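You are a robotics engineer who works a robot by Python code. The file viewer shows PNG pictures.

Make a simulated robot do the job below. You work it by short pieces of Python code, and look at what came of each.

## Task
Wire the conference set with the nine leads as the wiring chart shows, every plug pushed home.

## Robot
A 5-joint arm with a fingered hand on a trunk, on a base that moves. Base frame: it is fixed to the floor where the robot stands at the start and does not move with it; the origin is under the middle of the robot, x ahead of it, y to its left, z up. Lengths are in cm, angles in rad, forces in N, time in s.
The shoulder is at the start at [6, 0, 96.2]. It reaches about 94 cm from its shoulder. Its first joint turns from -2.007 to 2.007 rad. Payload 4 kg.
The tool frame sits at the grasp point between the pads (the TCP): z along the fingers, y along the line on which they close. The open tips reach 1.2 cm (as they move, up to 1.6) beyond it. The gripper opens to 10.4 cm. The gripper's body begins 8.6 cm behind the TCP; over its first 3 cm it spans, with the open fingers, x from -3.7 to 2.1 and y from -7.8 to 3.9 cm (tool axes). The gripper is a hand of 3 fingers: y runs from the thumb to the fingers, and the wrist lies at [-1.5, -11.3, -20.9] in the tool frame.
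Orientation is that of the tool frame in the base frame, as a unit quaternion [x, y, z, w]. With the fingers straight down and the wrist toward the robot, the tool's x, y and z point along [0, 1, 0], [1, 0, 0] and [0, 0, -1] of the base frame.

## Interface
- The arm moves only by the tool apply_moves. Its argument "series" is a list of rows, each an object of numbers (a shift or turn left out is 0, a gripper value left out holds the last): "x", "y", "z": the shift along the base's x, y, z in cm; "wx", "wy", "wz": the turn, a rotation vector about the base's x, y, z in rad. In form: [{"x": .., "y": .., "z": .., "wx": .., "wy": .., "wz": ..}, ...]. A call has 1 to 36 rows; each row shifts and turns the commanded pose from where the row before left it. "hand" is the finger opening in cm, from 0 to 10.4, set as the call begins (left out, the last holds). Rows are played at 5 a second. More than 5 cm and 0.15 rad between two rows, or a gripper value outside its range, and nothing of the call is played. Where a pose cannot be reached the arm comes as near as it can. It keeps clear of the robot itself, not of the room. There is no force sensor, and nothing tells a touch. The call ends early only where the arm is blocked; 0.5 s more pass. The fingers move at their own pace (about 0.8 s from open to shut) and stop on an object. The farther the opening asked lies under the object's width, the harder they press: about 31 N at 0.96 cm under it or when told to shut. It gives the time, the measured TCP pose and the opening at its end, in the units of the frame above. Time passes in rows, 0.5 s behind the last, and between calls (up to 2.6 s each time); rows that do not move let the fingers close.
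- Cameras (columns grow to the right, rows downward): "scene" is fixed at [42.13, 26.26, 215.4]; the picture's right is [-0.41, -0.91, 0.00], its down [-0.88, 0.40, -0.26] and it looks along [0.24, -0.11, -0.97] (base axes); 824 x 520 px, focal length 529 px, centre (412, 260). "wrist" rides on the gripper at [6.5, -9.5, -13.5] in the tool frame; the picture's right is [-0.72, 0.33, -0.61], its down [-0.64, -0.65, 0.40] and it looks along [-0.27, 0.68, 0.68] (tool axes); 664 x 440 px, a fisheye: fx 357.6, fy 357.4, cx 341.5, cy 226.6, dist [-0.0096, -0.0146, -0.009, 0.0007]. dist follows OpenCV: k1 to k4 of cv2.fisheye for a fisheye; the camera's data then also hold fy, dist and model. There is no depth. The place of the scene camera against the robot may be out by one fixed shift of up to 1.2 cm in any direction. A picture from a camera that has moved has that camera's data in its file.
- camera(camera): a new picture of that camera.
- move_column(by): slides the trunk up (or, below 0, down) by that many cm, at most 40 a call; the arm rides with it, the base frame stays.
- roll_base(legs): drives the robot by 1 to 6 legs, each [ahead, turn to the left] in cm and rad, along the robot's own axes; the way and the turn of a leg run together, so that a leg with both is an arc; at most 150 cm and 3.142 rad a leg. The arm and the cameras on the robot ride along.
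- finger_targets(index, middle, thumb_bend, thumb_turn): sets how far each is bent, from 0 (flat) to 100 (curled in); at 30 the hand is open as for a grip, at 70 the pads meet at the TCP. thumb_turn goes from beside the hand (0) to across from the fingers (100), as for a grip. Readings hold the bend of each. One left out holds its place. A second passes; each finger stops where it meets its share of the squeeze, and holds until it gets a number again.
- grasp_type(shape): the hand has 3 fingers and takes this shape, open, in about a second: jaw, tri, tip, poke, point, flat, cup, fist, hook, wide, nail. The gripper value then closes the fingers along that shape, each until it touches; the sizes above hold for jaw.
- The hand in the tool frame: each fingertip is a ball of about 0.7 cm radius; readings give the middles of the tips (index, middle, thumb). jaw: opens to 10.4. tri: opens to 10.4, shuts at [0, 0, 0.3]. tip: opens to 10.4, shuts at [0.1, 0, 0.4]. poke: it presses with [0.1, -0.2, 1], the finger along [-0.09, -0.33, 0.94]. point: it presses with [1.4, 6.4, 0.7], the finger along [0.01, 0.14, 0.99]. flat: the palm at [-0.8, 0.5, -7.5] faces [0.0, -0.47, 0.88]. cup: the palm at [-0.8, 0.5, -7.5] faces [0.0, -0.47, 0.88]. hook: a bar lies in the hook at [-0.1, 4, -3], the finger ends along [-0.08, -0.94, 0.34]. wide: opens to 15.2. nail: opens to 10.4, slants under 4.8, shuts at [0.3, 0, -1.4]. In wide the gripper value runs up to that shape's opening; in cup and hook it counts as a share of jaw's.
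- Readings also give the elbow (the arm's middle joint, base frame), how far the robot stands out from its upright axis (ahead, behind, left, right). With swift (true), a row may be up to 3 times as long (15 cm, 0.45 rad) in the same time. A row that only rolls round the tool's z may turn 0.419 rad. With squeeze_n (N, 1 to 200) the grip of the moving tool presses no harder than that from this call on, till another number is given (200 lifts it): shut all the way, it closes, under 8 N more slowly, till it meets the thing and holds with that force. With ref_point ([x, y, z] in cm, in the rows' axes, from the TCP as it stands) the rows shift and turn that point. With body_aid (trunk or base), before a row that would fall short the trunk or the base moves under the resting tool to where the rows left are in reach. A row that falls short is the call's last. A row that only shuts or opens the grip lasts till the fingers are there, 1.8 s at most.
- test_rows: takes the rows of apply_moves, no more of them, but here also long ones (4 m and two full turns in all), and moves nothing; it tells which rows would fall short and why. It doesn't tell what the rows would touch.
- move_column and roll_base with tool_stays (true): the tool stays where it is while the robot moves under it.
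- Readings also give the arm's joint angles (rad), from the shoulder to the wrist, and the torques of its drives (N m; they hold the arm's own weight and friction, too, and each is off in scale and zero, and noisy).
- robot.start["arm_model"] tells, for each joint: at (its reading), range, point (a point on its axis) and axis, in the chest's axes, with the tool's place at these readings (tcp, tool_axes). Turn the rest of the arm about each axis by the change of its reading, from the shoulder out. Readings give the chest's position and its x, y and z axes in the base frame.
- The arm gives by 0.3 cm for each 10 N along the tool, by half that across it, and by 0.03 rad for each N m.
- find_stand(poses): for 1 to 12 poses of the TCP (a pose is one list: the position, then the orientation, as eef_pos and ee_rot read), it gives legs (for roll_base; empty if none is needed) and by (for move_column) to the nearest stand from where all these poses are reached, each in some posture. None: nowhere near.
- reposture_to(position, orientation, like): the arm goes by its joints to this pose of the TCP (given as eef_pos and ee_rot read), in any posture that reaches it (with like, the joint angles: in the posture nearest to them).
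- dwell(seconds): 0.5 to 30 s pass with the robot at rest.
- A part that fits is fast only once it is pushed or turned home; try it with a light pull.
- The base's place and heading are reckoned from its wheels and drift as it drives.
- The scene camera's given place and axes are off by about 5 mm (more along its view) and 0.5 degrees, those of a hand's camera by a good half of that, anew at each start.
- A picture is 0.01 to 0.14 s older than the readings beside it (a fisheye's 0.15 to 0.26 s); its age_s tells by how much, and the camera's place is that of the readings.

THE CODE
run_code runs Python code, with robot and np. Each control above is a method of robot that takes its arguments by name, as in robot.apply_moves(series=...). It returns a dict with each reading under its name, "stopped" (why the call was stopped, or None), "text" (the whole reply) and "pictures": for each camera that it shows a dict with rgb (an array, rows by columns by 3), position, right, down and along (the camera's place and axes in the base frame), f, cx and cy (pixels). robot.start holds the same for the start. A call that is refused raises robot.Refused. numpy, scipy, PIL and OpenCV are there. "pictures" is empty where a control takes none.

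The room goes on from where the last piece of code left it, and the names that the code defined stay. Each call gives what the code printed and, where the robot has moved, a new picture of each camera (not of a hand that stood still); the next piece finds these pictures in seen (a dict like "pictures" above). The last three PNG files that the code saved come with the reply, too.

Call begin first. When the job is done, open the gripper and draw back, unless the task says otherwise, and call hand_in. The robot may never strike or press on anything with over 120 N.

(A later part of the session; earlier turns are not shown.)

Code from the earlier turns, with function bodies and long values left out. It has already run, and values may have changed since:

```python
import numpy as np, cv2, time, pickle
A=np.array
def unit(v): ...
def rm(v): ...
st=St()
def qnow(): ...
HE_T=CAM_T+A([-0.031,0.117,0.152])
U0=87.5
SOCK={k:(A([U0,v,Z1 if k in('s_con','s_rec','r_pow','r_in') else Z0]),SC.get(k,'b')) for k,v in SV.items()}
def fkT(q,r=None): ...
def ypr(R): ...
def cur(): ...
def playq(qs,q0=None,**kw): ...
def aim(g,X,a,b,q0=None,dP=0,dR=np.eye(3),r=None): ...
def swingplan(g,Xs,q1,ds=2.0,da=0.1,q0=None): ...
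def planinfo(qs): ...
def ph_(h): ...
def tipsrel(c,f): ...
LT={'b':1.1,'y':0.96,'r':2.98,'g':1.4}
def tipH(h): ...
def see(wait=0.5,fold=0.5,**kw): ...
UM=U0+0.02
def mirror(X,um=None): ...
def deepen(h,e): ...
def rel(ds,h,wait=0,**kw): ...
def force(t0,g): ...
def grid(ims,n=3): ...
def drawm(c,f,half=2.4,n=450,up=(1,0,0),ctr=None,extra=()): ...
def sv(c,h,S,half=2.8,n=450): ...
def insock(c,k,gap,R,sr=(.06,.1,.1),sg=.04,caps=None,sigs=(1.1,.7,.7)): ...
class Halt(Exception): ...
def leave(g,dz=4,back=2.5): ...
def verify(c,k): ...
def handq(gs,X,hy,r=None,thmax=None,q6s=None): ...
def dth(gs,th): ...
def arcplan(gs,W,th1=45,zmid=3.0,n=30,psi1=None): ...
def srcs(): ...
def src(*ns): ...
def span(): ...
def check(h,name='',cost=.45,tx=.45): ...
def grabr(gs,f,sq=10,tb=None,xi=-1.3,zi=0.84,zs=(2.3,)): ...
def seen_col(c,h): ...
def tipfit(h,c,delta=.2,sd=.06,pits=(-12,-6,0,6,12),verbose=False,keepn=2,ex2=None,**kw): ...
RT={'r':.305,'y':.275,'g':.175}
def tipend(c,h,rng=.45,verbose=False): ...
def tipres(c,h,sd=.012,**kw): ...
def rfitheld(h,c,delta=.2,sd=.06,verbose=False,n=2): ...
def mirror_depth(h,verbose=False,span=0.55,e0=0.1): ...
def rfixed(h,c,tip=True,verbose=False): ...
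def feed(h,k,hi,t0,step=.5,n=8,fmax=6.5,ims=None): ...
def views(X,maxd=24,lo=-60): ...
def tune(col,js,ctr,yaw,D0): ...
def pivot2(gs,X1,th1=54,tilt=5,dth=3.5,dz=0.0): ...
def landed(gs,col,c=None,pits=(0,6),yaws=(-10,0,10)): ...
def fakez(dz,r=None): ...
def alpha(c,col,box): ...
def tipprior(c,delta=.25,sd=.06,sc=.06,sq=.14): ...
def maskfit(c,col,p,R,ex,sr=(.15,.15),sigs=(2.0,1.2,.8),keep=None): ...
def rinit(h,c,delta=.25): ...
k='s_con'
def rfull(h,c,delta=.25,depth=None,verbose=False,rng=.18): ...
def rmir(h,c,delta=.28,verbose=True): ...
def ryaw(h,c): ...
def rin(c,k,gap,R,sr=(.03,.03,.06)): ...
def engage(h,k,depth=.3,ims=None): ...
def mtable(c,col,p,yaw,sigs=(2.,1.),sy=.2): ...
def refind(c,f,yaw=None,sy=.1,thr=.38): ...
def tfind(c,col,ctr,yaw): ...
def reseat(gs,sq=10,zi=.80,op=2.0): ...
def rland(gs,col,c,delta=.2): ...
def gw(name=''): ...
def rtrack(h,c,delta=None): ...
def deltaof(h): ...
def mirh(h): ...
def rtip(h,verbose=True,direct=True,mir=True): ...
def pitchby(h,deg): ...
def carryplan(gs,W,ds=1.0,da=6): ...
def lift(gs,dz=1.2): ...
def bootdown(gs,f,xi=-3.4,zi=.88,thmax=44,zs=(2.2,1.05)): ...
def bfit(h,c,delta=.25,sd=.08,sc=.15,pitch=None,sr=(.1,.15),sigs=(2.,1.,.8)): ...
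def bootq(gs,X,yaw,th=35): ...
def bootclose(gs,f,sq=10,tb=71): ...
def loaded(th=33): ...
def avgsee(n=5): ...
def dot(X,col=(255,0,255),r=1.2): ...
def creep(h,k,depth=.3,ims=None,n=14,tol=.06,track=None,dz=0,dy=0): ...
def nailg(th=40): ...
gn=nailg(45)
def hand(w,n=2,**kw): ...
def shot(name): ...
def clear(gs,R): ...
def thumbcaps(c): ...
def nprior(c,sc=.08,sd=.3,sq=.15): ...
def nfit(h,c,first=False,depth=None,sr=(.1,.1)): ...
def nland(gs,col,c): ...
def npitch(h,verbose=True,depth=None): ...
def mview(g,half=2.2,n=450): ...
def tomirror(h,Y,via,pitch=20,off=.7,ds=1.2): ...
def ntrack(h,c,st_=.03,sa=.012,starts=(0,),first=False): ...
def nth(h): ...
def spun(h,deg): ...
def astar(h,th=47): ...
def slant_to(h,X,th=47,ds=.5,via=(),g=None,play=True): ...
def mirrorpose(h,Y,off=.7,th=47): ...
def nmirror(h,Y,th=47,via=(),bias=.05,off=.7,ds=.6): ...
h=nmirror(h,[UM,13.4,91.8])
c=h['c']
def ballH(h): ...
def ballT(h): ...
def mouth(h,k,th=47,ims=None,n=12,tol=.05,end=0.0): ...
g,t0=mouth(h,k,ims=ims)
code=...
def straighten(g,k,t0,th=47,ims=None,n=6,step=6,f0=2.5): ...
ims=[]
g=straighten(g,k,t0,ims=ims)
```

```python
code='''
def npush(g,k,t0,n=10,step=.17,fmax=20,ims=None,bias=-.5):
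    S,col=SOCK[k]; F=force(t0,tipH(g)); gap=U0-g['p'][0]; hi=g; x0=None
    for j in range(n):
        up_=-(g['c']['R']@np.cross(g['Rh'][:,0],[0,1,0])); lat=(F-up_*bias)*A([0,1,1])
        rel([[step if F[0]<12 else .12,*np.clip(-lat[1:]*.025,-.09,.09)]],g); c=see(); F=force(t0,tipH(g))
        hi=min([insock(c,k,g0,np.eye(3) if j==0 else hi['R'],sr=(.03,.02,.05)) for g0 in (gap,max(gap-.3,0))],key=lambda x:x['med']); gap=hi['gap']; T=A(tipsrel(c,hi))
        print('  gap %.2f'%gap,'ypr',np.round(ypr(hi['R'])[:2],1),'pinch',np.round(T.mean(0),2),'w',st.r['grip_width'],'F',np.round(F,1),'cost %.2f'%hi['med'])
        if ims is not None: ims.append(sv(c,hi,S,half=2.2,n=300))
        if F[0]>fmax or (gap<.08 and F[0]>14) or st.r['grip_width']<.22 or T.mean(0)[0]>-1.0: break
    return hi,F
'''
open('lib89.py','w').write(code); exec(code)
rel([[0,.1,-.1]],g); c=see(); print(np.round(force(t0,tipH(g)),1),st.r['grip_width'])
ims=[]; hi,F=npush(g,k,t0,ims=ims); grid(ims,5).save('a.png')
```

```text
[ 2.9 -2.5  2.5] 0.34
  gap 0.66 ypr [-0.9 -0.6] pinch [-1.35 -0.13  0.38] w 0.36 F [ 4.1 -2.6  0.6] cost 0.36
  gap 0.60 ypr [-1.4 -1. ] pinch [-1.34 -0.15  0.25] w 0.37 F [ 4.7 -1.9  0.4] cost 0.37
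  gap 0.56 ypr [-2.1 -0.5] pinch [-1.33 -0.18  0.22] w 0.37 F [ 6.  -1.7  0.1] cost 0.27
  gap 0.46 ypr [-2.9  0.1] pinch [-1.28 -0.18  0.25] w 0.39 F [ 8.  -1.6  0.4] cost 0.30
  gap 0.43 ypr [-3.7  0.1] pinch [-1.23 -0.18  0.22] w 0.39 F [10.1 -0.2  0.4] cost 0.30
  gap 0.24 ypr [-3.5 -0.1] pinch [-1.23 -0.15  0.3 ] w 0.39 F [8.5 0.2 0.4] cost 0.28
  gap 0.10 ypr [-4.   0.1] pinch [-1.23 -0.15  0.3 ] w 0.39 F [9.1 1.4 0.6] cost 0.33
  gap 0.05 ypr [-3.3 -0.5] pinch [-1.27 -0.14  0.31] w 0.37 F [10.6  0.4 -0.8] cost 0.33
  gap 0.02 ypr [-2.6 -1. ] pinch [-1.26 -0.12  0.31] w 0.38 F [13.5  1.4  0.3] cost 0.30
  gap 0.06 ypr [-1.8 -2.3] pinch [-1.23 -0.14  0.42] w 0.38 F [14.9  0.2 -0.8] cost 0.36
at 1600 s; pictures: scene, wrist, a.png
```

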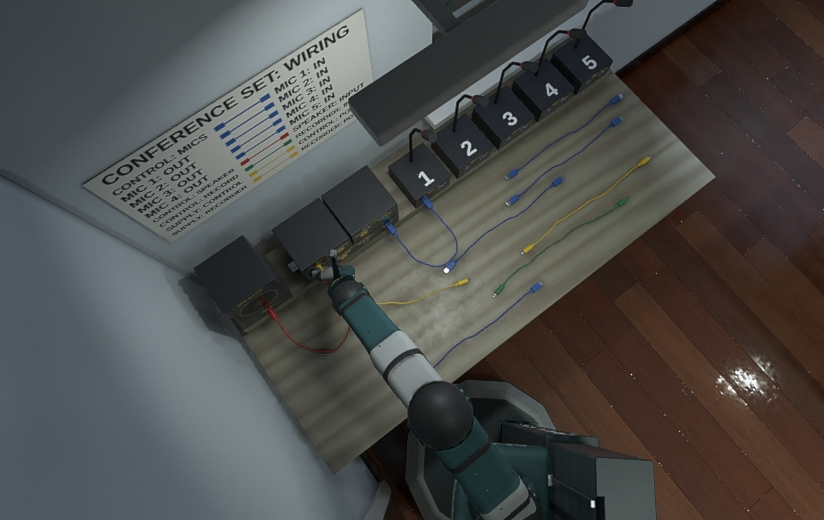

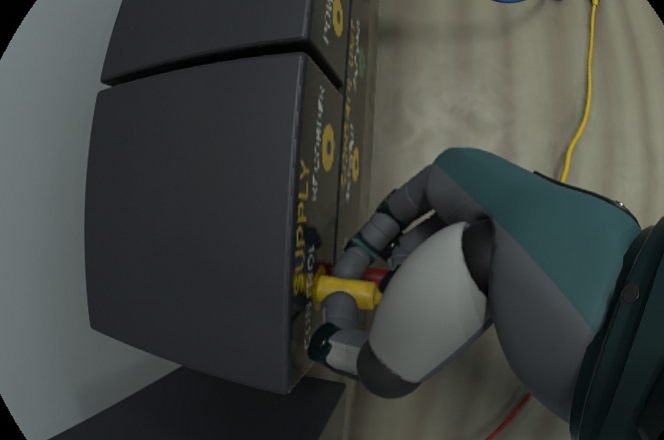

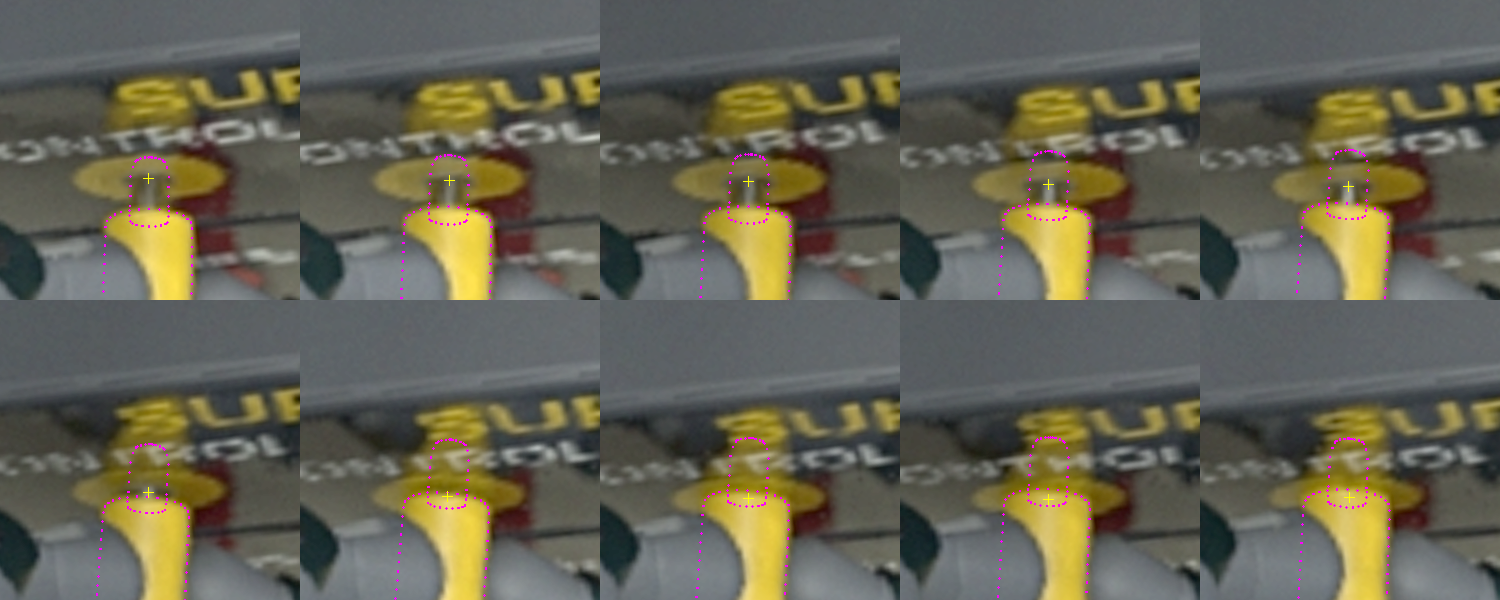

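```python
import inspect,glob,re
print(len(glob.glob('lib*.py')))
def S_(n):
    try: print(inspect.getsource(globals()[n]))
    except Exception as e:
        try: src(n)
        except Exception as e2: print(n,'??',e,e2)
for n in ['hand','setsq','shift','lin','rel','verify','leave','npush','straighten','mouth']:
    S_(n)
```

```text
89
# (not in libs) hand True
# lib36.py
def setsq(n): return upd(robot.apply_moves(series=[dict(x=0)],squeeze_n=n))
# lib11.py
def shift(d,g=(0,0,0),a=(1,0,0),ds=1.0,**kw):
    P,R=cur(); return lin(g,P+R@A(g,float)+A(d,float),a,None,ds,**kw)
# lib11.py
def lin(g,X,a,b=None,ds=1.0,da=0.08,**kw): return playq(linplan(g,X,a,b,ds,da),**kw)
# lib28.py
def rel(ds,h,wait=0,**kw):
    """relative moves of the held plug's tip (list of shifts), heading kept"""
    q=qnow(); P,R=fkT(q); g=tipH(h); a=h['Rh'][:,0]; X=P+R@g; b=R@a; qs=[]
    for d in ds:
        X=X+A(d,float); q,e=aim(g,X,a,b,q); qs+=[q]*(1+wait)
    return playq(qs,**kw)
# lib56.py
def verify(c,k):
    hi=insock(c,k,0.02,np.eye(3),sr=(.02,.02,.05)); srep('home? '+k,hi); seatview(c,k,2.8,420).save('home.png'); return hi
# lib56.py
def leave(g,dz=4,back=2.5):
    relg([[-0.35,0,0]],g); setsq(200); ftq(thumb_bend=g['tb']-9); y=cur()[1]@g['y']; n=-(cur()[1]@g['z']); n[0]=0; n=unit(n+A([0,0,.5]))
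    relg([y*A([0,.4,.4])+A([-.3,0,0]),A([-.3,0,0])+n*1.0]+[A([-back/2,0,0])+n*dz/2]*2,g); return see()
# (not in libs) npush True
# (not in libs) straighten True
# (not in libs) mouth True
at 1600 s; pictures: none, as the robot has not moved
```

```python
import ast
def allsrc():
    D={}
    fs=sorted(glob.glob('lib*.py'),key=lambda s:int(re.findall(r'\d+',s)[0]) if re.findall(r'\d+',s) else 0)
    for f in fs:
        t=open(f).read()
        try: m=ast.parse(t)
        except Exception as e: print(f,e); continue
        for n in m.body:
            if isinstance(n,(ast.FunctionDef,ast.ClassDef)): D[n.name]=(f,ast.get_source_segment(t,n))
    return D
AS=allsrc(); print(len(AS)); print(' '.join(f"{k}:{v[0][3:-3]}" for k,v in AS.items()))
def S_(*ns):
    for n in ns:
        if n in AS: print('#',AS[n][0]); print(AS[n][1])
        else: print('# no',n)
S_('npush','straighten','mouth','nmirror')
```

```text
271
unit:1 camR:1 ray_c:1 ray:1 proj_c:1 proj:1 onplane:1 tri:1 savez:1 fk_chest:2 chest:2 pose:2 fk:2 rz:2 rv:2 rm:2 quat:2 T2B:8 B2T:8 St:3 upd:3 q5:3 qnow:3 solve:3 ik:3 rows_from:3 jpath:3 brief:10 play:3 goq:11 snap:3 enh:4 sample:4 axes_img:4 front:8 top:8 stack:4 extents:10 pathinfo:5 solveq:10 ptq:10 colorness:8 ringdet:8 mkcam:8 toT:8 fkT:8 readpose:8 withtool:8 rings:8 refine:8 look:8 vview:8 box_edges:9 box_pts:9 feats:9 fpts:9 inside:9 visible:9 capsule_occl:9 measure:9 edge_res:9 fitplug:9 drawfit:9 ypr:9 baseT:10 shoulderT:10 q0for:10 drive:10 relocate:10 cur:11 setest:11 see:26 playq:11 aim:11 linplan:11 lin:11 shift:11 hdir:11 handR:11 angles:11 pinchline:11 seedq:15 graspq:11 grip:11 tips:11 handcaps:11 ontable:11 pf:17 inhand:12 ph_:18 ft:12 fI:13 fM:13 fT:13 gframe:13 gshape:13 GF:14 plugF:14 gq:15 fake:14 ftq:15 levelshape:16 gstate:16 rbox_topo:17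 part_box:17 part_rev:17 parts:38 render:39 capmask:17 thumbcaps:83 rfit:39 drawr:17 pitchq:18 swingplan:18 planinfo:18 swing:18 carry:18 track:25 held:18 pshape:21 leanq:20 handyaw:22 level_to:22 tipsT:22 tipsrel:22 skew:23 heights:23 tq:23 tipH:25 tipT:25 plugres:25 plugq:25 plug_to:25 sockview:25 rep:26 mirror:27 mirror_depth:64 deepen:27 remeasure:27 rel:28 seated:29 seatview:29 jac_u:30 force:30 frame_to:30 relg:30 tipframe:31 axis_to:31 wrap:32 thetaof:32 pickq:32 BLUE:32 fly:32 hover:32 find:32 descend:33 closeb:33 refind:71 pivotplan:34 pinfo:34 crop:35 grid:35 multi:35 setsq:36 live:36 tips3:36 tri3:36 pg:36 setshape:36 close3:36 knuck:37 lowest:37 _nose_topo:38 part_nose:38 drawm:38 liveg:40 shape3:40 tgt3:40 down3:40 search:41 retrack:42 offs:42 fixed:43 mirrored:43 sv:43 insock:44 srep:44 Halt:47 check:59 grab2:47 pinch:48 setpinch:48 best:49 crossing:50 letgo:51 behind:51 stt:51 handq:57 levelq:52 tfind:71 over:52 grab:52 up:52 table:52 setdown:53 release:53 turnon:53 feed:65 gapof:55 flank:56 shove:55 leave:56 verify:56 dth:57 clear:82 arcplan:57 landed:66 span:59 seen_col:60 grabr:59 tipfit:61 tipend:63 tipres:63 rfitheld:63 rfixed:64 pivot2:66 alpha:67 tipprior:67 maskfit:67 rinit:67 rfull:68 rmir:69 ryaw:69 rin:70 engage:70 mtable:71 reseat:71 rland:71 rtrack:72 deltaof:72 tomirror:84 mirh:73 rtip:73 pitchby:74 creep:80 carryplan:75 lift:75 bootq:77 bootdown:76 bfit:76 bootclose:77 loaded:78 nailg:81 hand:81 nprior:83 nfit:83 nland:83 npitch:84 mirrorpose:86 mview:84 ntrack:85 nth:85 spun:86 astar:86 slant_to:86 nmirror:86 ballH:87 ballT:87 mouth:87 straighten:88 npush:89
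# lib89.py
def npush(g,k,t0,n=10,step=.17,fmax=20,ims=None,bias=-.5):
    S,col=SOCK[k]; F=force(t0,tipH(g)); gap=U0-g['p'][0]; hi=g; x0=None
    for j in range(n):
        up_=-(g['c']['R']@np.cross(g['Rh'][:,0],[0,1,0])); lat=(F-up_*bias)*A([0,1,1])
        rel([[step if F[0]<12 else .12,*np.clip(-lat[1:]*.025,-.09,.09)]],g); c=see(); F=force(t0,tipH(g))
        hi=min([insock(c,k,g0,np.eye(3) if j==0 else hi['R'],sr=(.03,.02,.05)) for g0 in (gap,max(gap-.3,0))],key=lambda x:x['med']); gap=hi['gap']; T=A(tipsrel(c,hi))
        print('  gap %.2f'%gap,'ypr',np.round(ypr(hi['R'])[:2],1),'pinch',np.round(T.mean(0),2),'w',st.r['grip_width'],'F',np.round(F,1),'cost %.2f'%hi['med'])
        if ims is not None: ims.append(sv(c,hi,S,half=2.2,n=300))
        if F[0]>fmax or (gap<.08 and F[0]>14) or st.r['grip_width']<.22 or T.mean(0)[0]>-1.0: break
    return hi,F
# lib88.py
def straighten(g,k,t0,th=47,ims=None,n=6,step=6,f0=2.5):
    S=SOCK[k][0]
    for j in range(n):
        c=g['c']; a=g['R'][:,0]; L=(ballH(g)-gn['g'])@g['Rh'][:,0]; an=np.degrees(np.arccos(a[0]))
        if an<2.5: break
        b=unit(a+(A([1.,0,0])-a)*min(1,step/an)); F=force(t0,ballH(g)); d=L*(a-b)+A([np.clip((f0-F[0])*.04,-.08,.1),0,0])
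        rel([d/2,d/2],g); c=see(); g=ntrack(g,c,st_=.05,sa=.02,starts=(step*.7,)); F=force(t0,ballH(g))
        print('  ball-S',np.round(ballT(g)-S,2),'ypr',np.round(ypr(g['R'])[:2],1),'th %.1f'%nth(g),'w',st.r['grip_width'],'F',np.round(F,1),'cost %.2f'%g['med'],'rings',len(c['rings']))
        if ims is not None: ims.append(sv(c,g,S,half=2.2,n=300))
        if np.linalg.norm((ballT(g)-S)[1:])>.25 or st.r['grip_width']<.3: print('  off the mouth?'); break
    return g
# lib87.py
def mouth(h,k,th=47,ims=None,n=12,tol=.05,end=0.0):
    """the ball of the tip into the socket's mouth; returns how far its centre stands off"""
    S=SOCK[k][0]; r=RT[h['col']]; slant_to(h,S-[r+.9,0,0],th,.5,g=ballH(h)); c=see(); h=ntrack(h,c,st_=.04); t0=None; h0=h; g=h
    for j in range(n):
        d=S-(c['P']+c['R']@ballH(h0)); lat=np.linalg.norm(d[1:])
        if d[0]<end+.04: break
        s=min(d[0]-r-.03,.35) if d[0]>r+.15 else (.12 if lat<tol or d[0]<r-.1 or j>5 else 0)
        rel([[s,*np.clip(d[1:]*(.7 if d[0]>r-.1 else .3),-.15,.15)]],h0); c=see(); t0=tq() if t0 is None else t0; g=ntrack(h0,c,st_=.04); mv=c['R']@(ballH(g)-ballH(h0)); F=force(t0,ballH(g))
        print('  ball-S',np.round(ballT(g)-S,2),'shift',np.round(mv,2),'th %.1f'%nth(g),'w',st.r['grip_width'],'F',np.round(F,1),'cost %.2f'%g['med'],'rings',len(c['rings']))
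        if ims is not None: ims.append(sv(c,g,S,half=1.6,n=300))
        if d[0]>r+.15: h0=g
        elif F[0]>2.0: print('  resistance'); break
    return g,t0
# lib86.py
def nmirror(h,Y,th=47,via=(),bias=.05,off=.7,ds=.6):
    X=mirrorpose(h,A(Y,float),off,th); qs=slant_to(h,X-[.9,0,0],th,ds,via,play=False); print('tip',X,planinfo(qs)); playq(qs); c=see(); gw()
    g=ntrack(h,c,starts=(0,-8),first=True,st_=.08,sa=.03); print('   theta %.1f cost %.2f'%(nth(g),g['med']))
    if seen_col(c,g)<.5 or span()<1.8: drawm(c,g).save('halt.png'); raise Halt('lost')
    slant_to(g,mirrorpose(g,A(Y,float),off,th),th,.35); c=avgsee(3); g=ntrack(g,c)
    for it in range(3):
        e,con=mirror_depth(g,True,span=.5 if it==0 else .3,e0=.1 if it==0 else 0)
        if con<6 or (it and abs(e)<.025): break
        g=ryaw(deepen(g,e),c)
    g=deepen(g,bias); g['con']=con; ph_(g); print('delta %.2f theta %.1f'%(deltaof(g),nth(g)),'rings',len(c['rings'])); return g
at 1600 s; pictures: none, as the robot has not moved
```

```python
S_('hand','nailg','nprior','nfit','nland','npitch','mirrorpose','mview','ntrack','nth','spun','astar','slant_to','ballH','ballT','handq','fly','tfind','refind','pivot2','see','playq','aim','linplan','relg','force','tq','insock','srep','flank','shove','gapof')
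```

```text
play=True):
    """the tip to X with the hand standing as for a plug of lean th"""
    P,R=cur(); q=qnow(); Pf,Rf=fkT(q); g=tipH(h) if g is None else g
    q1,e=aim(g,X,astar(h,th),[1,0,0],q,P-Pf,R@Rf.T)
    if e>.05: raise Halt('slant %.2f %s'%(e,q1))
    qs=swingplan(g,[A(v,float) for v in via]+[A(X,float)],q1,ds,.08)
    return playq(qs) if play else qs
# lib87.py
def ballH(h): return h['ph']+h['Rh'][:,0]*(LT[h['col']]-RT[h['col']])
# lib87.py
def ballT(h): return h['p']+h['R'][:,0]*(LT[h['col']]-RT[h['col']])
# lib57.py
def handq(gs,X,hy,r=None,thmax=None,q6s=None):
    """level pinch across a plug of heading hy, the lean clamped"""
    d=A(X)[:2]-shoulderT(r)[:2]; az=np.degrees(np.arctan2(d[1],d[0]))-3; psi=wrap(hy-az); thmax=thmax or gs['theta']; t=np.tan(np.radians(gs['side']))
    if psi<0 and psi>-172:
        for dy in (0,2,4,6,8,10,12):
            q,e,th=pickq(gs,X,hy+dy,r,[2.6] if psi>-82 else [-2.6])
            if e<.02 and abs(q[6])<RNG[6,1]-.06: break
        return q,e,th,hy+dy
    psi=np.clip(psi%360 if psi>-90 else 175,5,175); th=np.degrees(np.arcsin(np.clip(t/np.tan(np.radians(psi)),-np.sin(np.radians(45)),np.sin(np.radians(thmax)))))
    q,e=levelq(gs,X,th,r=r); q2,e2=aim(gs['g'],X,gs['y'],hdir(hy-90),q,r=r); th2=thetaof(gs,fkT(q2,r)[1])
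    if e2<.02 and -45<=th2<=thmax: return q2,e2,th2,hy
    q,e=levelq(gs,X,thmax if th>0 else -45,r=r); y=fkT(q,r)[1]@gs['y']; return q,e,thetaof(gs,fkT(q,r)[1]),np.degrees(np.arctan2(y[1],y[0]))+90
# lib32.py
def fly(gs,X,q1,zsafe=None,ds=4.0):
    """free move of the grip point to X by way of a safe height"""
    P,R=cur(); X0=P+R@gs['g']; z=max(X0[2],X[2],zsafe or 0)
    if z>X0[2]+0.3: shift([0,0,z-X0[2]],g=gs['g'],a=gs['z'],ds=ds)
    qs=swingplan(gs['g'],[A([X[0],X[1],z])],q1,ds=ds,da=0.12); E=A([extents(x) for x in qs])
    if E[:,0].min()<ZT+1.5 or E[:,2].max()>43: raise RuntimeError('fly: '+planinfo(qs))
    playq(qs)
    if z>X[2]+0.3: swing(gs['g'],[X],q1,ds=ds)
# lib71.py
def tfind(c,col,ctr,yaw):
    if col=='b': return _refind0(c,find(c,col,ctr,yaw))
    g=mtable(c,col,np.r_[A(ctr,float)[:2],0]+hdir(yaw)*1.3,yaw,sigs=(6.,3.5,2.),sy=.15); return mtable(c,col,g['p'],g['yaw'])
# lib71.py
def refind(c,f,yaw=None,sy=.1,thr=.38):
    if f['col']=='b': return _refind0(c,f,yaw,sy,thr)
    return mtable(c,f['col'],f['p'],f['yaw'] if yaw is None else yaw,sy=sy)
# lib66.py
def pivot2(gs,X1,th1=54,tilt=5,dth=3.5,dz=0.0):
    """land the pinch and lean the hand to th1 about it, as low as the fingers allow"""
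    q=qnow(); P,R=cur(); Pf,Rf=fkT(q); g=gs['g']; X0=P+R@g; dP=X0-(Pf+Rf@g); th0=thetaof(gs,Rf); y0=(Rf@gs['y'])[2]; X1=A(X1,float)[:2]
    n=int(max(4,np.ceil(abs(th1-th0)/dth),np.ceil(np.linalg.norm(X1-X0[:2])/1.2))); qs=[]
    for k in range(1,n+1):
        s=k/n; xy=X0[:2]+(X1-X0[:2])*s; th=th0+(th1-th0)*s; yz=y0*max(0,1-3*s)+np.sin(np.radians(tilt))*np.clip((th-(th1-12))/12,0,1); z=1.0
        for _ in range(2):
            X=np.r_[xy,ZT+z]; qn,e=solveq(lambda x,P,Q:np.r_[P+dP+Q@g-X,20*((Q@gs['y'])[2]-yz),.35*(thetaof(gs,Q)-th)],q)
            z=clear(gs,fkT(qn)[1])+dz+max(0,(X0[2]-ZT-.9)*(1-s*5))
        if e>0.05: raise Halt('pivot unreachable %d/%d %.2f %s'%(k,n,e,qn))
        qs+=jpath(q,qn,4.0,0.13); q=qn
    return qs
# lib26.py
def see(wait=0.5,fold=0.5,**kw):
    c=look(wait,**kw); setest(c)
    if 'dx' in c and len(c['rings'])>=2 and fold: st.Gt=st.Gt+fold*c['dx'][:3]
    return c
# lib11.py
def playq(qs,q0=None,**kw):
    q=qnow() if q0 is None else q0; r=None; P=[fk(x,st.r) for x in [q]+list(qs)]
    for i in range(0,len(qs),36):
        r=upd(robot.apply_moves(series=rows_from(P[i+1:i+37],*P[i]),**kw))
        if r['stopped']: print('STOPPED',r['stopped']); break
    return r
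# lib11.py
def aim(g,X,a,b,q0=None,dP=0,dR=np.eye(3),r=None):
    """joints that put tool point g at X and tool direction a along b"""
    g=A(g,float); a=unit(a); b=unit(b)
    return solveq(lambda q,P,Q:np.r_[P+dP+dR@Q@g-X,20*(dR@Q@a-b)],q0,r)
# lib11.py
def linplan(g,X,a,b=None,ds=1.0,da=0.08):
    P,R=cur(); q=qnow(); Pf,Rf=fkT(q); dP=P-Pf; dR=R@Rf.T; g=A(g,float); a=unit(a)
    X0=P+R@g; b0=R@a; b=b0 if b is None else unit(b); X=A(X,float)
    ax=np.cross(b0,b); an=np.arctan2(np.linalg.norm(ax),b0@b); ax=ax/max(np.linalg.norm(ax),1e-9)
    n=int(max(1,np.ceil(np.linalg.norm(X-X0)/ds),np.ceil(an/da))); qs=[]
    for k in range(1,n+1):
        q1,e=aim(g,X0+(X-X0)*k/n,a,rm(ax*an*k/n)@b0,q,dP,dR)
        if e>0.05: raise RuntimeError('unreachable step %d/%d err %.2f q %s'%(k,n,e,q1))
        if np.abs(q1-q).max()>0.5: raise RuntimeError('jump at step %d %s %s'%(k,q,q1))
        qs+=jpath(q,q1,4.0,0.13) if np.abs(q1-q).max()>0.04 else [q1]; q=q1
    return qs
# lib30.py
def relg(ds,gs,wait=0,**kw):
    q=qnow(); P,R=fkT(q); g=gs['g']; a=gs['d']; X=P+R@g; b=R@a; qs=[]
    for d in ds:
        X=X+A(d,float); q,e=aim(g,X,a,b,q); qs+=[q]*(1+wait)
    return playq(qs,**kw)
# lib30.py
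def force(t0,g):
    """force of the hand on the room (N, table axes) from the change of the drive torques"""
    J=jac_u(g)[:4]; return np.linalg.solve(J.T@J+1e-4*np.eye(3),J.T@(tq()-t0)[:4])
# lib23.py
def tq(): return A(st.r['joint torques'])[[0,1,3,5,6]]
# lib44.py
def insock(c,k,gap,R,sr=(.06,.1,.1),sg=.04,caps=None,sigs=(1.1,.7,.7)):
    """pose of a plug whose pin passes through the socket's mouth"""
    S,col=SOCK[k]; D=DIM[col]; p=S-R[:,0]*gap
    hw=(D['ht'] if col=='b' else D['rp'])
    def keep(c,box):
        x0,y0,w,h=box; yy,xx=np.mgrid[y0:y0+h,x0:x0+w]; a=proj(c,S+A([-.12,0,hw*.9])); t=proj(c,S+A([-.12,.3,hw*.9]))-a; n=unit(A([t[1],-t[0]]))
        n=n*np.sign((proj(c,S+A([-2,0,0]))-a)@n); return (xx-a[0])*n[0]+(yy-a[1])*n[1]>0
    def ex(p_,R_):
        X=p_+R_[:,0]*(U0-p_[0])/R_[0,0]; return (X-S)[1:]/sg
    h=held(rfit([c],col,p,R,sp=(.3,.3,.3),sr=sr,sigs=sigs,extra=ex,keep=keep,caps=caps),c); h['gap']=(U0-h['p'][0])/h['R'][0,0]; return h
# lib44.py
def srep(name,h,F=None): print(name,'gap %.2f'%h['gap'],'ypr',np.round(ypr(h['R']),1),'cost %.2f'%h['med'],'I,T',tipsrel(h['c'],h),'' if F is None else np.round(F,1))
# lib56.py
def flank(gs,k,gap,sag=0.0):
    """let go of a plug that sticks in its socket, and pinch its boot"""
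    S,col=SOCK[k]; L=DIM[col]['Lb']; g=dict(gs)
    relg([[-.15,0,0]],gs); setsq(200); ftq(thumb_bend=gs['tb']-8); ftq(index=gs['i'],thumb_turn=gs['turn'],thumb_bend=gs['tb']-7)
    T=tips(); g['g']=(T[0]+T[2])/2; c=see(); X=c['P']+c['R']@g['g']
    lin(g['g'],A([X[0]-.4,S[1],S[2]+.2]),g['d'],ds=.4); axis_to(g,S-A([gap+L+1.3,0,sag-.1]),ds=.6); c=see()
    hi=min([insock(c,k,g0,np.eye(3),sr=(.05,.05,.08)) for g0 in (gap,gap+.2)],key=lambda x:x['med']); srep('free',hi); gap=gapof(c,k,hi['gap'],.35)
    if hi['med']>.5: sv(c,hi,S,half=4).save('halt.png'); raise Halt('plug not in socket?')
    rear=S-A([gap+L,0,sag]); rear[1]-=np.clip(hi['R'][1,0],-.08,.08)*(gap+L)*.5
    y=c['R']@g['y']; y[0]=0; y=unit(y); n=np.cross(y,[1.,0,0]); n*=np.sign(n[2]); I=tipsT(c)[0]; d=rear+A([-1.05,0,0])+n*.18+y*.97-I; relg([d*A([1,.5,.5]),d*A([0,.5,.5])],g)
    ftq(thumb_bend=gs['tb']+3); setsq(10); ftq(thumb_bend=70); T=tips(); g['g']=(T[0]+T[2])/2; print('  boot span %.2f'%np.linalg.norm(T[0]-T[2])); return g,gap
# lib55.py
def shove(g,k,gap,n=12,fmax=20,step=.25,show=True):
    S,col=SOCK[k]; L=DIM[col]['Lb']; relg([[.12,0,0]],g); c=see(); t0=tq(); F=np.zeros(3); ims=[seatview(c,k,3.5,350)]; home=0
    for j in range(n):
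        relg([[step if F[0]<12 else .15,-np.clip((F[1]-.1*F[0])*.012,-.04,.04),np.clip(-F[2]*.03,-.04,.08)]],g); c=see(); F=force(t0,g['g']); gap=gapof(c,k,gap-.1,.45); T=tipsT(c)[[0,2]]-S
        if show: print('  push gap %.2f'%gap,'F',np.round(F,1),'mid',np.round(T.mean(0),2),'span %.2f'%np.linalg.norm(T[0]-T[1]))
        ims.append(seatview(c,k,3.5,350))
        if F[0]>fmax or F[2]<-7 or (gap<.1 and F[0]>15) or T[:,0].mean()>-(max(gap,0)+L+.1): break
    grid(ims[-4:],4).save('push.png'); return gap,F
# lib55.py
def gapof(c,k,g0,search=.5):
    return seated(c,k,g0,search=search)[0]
at 1600 s; pictures: none, as the robot has not moved
```

```python
S_('pinch','setpinch','over','grab','grab2','grabr','up','lift','table','setdown','release','turnon','carryplan','arcplan','clear','pivotplan','check','levelq','drive','relocate','extents','planinfo','brief','span','seen_col','landed','feed')
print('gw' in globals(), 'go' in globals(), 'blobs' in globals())
```

```text
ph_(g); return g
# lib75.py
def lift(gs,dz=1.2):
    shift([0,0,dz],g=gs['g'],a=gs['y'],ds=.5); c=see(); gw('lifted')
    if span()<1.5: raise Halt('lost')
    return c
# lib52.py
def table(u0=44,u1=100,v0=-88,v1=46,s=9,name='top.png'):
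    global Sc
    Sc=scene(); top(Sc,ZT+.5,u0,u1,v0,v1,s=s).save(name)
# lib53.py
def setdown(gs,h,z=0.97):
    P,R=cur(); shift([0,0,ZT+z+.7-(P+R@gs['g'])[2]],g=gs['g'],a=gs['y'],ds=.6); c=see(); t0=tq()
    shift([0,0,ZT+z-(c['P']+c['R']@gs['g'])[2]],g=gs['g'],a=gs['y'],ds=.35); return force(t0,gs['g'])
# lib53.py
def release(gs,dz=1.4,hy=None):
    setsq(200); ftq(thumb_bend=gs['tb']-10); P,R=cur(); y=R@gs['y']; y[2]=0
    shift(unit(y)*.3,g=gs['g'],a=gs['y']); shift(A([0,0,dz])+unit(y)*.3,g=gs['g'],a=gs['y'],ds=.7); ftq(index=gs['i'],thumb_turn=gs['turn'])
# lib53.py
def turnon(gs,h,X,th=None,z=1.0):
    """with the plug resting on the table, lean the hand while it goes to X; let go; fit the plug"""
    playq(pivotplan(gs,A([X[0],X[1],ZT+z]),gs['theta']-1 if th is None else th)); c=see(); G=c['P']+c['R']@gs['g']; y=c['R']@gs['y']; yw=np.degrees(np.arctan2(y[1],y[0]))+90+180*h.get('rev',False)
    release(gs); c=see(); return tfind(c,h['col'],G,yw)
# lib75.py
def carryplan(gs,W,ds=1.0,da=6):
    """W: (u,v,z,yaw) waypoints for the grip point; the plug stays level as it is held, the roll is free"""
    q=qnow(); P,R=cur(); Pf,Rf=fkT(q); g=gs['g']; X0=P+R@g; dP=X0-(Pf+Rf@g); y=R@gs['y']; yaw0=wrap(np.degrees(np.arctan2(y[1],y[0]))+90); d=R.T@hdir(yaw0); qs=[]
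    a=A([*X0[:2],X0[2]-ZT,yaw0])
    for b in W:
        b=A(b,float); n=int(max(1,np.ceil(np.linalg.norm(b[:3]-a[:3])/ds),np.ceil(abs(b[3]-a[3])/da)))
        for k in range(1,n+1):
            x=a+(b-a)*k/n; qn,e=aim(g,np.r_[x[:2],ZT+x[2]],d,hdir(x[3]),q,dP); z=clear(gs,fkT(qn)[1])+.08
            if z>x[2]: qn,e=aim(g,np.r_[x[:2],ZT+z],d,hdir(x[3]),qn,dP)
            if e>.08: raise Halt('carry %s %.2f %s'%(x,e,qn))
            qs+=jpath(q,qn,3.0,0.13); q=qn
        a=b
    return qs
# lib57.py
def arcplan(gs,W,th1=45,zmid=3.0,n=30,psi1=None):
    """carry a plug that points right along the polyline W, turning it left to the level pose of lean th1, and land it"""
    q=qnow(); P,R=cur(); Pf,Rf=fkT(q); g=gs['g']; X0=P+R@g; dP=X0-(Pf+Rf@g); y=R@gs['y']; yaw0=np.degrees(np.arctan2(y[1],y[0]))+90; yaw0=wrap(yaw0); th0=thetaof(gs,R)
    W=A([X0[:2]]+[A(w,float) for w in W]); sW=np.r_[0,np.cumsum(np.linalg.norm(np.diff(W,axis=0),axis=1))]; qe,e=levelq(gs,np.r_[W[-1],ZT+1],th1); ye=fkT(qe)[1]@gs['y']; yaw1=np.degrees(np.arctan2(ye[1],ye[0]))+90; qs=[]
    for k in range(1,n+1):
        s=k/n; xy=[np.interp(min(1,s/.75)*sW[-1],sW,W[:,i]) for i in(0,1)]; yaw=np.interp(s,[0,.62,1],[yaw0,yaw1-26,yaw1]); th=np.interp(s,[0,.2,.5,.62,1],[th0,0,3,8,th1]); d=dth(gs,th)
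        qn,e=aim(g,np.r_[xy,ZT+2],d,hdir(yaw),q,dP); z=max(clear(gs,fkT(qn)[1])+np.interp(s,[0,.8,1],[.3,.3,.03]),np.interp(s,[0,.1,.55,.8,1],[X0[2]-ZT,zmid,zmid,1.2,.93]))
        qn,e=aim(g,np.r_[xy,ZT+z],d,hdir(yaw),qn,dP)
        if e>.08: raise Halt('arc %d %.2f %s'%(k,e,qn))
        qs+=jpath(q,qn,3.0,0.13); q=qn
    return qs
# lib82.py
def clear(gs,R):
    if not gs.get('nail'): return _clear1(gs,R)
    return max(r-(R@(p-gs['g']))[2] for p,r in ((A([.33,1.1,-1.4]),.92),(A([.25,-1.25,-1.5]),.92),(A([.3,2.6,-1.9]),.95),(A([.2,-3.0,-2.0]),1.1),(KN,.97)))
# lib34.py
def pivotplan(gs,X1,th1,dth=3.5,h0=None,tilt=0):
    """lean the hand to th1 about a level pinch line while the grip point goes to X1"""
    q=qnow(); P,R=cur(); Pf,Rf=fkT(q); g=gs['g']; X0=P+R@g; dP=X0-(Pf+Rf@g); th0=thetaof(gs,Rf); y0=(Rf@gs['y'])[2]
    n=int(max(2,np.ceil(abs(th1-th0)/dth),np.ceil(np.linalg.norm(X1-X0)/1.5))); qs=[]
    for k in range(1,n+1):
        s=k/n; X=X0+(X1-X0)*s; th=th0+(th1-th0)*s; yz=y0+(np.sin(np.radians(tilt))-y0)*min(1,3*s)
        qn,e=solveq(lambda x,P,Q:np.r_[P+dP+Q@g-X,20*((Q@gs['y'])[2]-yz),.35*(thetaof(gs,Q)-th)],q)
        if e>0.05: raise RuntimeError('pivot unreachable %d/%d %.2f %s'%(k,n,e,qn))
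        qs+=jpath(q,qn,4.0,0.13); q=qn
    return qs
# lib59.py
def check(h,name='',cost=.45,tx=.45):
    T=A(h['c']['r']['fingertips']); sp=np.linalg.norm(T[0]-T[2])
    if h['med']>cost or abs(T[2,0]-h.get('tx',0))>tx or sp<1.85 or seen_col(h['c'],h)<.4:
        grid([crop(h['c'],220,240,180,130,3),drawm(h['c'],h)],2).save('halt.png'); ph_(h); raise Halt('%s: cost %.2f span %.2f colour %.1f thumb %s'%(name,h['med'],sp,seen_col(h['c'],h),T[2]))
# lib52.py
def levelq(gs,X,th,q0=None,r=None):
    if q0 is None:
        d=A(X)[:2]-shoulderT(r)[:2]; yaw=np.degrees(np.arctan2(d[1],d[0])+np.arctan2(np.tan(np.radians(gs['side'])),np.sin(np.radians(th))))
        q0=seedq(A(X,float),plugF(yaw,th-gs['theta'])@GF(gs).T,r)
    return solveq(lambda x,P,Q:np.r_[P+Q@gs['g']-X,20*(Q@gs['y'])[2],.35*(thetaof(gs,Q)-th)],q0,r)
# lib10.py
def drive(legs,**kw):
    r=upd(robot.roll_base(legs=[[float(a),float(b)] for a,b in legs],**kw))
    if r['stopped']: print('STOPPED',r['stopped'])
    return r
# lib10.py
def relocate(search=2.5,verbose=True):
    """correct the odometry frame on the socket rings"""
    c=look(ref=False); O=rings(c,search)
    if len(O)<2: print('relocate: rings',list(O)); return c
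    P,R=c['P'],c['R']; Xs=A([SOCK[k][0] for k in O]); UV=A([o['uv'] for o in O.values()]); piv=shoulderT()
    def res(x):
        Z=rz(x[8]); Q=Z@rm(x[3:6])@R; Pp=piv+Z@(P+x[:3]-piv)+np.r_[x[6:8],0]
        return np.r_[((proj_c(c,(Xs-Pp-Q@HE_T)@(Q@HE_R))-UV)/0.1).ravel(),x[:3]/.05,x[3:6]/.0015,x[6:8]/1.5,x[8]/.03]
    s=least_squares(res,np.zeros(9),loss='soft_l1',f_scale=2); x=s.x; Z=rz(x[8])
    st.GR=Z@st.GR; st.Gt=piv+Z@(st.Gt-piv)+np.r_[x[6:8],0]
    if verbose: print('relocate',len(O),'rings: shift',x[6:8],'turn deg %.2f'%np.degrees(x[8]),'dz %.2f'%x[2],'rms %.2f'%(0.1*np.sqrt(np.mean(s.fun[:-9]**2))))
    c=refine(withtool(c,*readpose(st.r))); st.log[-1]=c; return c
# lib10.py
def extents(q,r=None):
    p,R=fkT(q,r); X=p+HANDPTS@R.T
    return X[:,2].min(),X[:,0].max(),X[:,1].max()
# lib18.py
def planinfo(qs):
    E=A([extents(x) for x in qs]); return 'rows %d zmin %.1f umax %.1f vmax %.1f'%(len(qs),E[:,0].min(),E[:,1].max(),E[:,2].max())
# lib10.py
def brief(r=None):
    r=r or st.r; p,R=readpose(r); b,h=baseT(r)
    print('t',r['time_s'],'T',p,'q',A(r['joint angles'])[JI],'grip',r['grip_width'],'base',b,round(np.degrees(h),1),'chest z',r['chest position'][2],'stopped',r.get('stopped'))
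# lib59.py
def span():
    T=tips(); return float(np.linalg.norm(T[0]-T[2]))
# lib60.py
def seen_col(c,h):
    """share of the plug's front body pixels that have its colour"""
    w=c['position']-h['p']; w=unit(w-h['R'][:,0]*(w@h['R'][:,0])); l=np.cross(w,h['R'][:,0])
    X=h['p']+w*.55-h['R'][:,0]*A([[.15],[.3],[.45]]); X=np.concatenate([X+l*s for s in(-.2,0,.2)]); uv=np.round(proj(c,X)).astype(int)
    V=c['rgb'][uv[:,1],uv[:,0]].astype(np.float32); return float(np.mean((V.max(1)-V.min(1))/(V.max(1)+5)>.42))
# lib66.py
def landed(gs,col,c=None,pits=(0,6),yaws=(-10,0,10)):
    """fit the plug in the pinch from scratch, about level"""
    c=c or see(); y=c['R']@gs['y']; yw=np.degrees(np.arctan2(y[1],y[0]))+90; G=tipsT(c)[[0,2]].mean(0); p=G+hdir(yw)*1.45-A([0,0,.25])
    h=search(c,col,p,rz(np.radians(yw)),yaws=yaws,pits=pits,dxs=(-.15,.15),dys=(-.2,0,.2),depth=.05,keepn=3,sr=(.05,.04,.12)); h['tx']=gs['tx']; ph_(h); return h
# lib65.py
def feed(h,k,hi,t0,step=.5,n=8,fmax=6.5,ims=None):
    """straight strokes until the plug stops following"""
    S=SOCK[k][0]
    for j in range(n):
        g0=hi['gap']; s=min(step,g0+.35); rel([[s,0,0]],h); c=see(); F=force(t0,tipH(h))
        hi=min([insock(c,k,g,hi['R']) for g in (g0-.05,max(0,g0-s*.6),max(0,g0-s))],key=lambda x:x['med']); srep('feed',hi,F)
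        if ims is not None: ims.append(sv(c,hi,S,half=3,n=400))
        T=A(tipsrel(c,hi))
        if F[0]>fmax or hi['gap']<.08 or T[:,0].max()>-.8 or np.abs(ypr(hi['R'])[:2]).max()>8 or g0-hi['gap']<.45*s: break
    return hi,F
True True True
at 1600 s; pictures: none, as the robot has not moved
```

```python
S_('hand','nailg','nprior','nfit','nland','npitch','mirrorpose','mview','ntrack','nth','spun','astar','mtable','pickq','thetaof')
```

```text
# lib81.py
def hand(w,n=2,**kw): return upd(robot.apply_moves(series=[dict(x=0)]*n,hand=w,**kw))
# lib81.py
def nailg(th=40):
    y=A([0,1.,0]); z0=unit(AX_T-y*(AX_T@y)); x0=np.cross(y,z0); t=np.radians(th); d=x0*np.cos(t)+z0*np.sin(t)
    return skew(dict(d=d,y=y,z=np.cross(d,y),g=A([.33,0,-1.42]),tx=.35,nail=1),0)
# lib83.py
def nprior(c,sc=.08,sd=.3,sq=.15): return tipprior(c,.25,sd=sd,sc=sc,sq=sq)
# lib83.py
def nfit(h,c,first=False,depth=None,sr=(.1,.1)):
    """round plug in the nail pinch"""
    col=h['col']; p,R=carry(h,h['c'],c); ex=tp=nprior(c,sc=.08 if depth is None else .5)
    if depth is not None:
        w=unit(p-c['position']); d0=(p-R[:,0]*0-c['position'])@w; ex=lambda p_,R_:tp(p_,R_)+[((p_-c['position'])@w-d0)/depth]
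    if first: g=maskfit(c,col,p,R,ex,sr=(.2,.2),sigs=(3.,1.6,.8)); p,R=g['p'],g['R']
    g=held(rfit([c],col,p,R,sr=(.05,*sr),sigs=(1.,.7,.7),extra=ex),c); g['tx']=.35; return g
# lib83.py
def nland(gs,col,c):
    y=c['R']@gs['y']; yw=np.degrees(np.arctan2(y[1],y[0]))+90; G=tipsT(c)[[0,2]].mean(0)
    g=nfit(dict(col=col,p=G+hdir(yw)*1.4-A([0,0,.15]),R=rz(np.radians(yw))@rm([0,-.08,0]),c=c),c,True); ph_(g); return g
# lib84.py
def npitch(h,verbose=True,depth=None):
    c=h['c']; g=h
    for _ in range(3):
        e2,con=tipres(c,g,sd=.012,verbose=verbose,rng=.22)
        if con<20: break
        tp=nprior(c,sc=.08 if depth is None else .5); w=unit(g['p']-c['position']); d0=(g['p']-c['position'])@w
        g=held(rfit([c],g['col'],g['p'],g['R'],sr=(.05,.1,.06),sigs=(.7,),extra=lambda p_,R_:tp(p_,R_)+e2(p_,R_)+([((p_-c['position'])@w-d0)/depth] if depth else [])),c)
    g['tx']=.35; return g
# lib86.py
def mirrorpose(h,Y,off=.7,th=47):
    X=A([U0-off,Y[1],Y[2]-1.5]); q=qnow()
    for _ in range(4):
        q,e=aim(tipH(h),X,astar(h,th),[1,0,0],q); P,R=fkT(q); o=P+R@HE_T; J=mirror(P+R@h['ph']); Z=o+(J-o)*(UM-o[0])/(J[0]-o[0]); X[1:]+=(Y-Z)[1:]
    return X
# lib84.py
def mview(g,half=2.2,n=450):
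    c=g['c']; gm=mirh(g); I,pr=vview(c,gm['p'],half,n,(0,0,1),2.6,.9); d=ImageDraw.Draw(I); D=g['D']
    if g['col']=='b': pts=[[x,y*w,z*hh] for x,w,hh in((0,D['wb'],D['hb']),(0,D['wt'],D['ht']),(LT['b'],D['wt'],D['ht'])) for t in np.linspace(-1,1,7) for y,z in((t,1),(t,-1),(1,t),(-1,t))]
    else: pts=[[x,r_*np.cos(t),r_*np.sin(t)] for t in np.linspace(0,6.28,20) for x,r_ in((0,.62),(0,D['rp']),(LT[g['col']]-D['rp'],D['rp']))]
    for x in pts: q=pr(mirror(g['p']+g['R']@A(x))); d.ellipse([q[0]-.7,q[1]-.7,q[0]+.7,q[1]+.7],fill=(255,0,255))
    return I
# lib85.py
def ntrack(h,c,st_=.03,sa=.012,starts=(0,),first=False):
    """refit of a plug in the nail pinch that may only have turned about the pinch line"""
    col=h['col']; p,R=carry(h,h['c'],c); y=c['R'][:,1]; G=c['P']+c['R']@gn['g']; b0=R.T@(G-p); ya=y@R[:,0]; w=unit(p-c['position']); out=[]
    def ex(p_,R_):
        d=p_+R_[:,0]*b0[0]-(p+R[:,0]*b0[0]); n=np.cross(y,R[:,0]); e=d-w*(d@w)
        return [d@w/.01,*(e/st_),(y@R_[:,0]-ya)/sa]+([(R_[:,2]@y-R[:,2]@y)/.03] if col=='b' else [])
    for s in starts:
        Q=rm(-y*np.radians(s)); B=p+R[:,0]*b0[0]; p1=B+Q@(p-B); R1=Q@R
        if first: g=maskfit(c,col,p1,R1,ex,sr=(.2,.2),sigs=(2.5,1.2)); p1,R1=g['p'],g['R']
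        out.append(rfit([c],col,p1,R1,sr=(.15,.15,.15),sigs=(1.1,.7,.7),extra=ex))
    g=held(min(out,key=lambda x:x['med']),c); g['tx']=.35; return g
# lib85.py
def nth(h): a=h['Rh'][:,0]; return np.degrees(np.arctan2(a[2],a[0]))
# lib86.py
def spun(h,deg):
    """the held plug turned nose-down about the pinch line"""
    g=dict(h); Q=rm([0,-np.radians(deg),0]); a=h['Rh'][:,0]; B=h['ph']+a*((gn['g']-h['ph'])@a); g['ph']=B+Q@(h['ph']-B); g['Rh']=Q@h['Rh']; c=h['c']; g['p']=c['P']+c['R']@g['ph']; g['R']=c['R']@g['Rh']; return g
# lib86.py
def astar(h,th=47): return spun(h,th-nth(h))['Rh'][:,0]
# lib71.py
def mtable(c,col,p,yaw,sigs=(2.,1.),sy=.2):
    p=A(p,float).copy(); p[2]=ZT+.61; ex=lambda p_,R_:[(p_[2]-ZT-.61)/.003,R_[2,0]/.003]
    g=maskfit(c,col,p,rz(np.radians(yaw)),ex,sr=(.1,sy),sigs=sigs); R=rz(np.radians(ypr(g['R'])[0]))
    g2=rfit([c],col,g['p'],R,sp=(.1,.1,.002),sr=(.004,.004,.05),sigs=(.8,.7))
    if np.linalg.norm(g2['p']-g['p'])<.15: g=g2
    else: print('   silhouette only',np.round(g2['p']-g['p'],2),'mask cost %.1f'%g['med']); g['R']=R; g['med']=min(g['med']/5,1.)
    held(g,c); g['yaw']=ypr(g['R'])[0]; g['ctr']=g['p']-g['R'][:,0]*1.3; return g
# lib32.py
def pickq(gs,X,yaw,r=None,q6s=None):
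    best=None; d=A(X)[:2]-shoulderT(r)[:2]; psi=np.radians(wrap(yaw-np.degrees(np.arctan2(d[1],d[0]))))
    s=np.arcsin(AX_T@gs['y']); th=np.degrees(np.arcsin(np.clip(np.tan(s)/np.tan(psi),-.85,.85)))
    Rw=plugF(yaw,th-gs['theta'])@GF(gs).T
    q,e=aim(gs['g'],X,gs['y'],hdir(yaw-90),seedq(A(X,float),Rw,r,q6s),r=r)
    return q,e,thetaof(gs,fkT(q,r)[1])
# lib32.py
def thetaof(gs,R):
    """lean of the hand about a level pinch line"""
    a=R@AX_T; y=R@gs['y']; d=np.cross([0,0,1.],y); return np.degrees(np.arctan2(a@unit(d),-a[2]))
at 1600 s; pictures: none, as the robot has not moved
```

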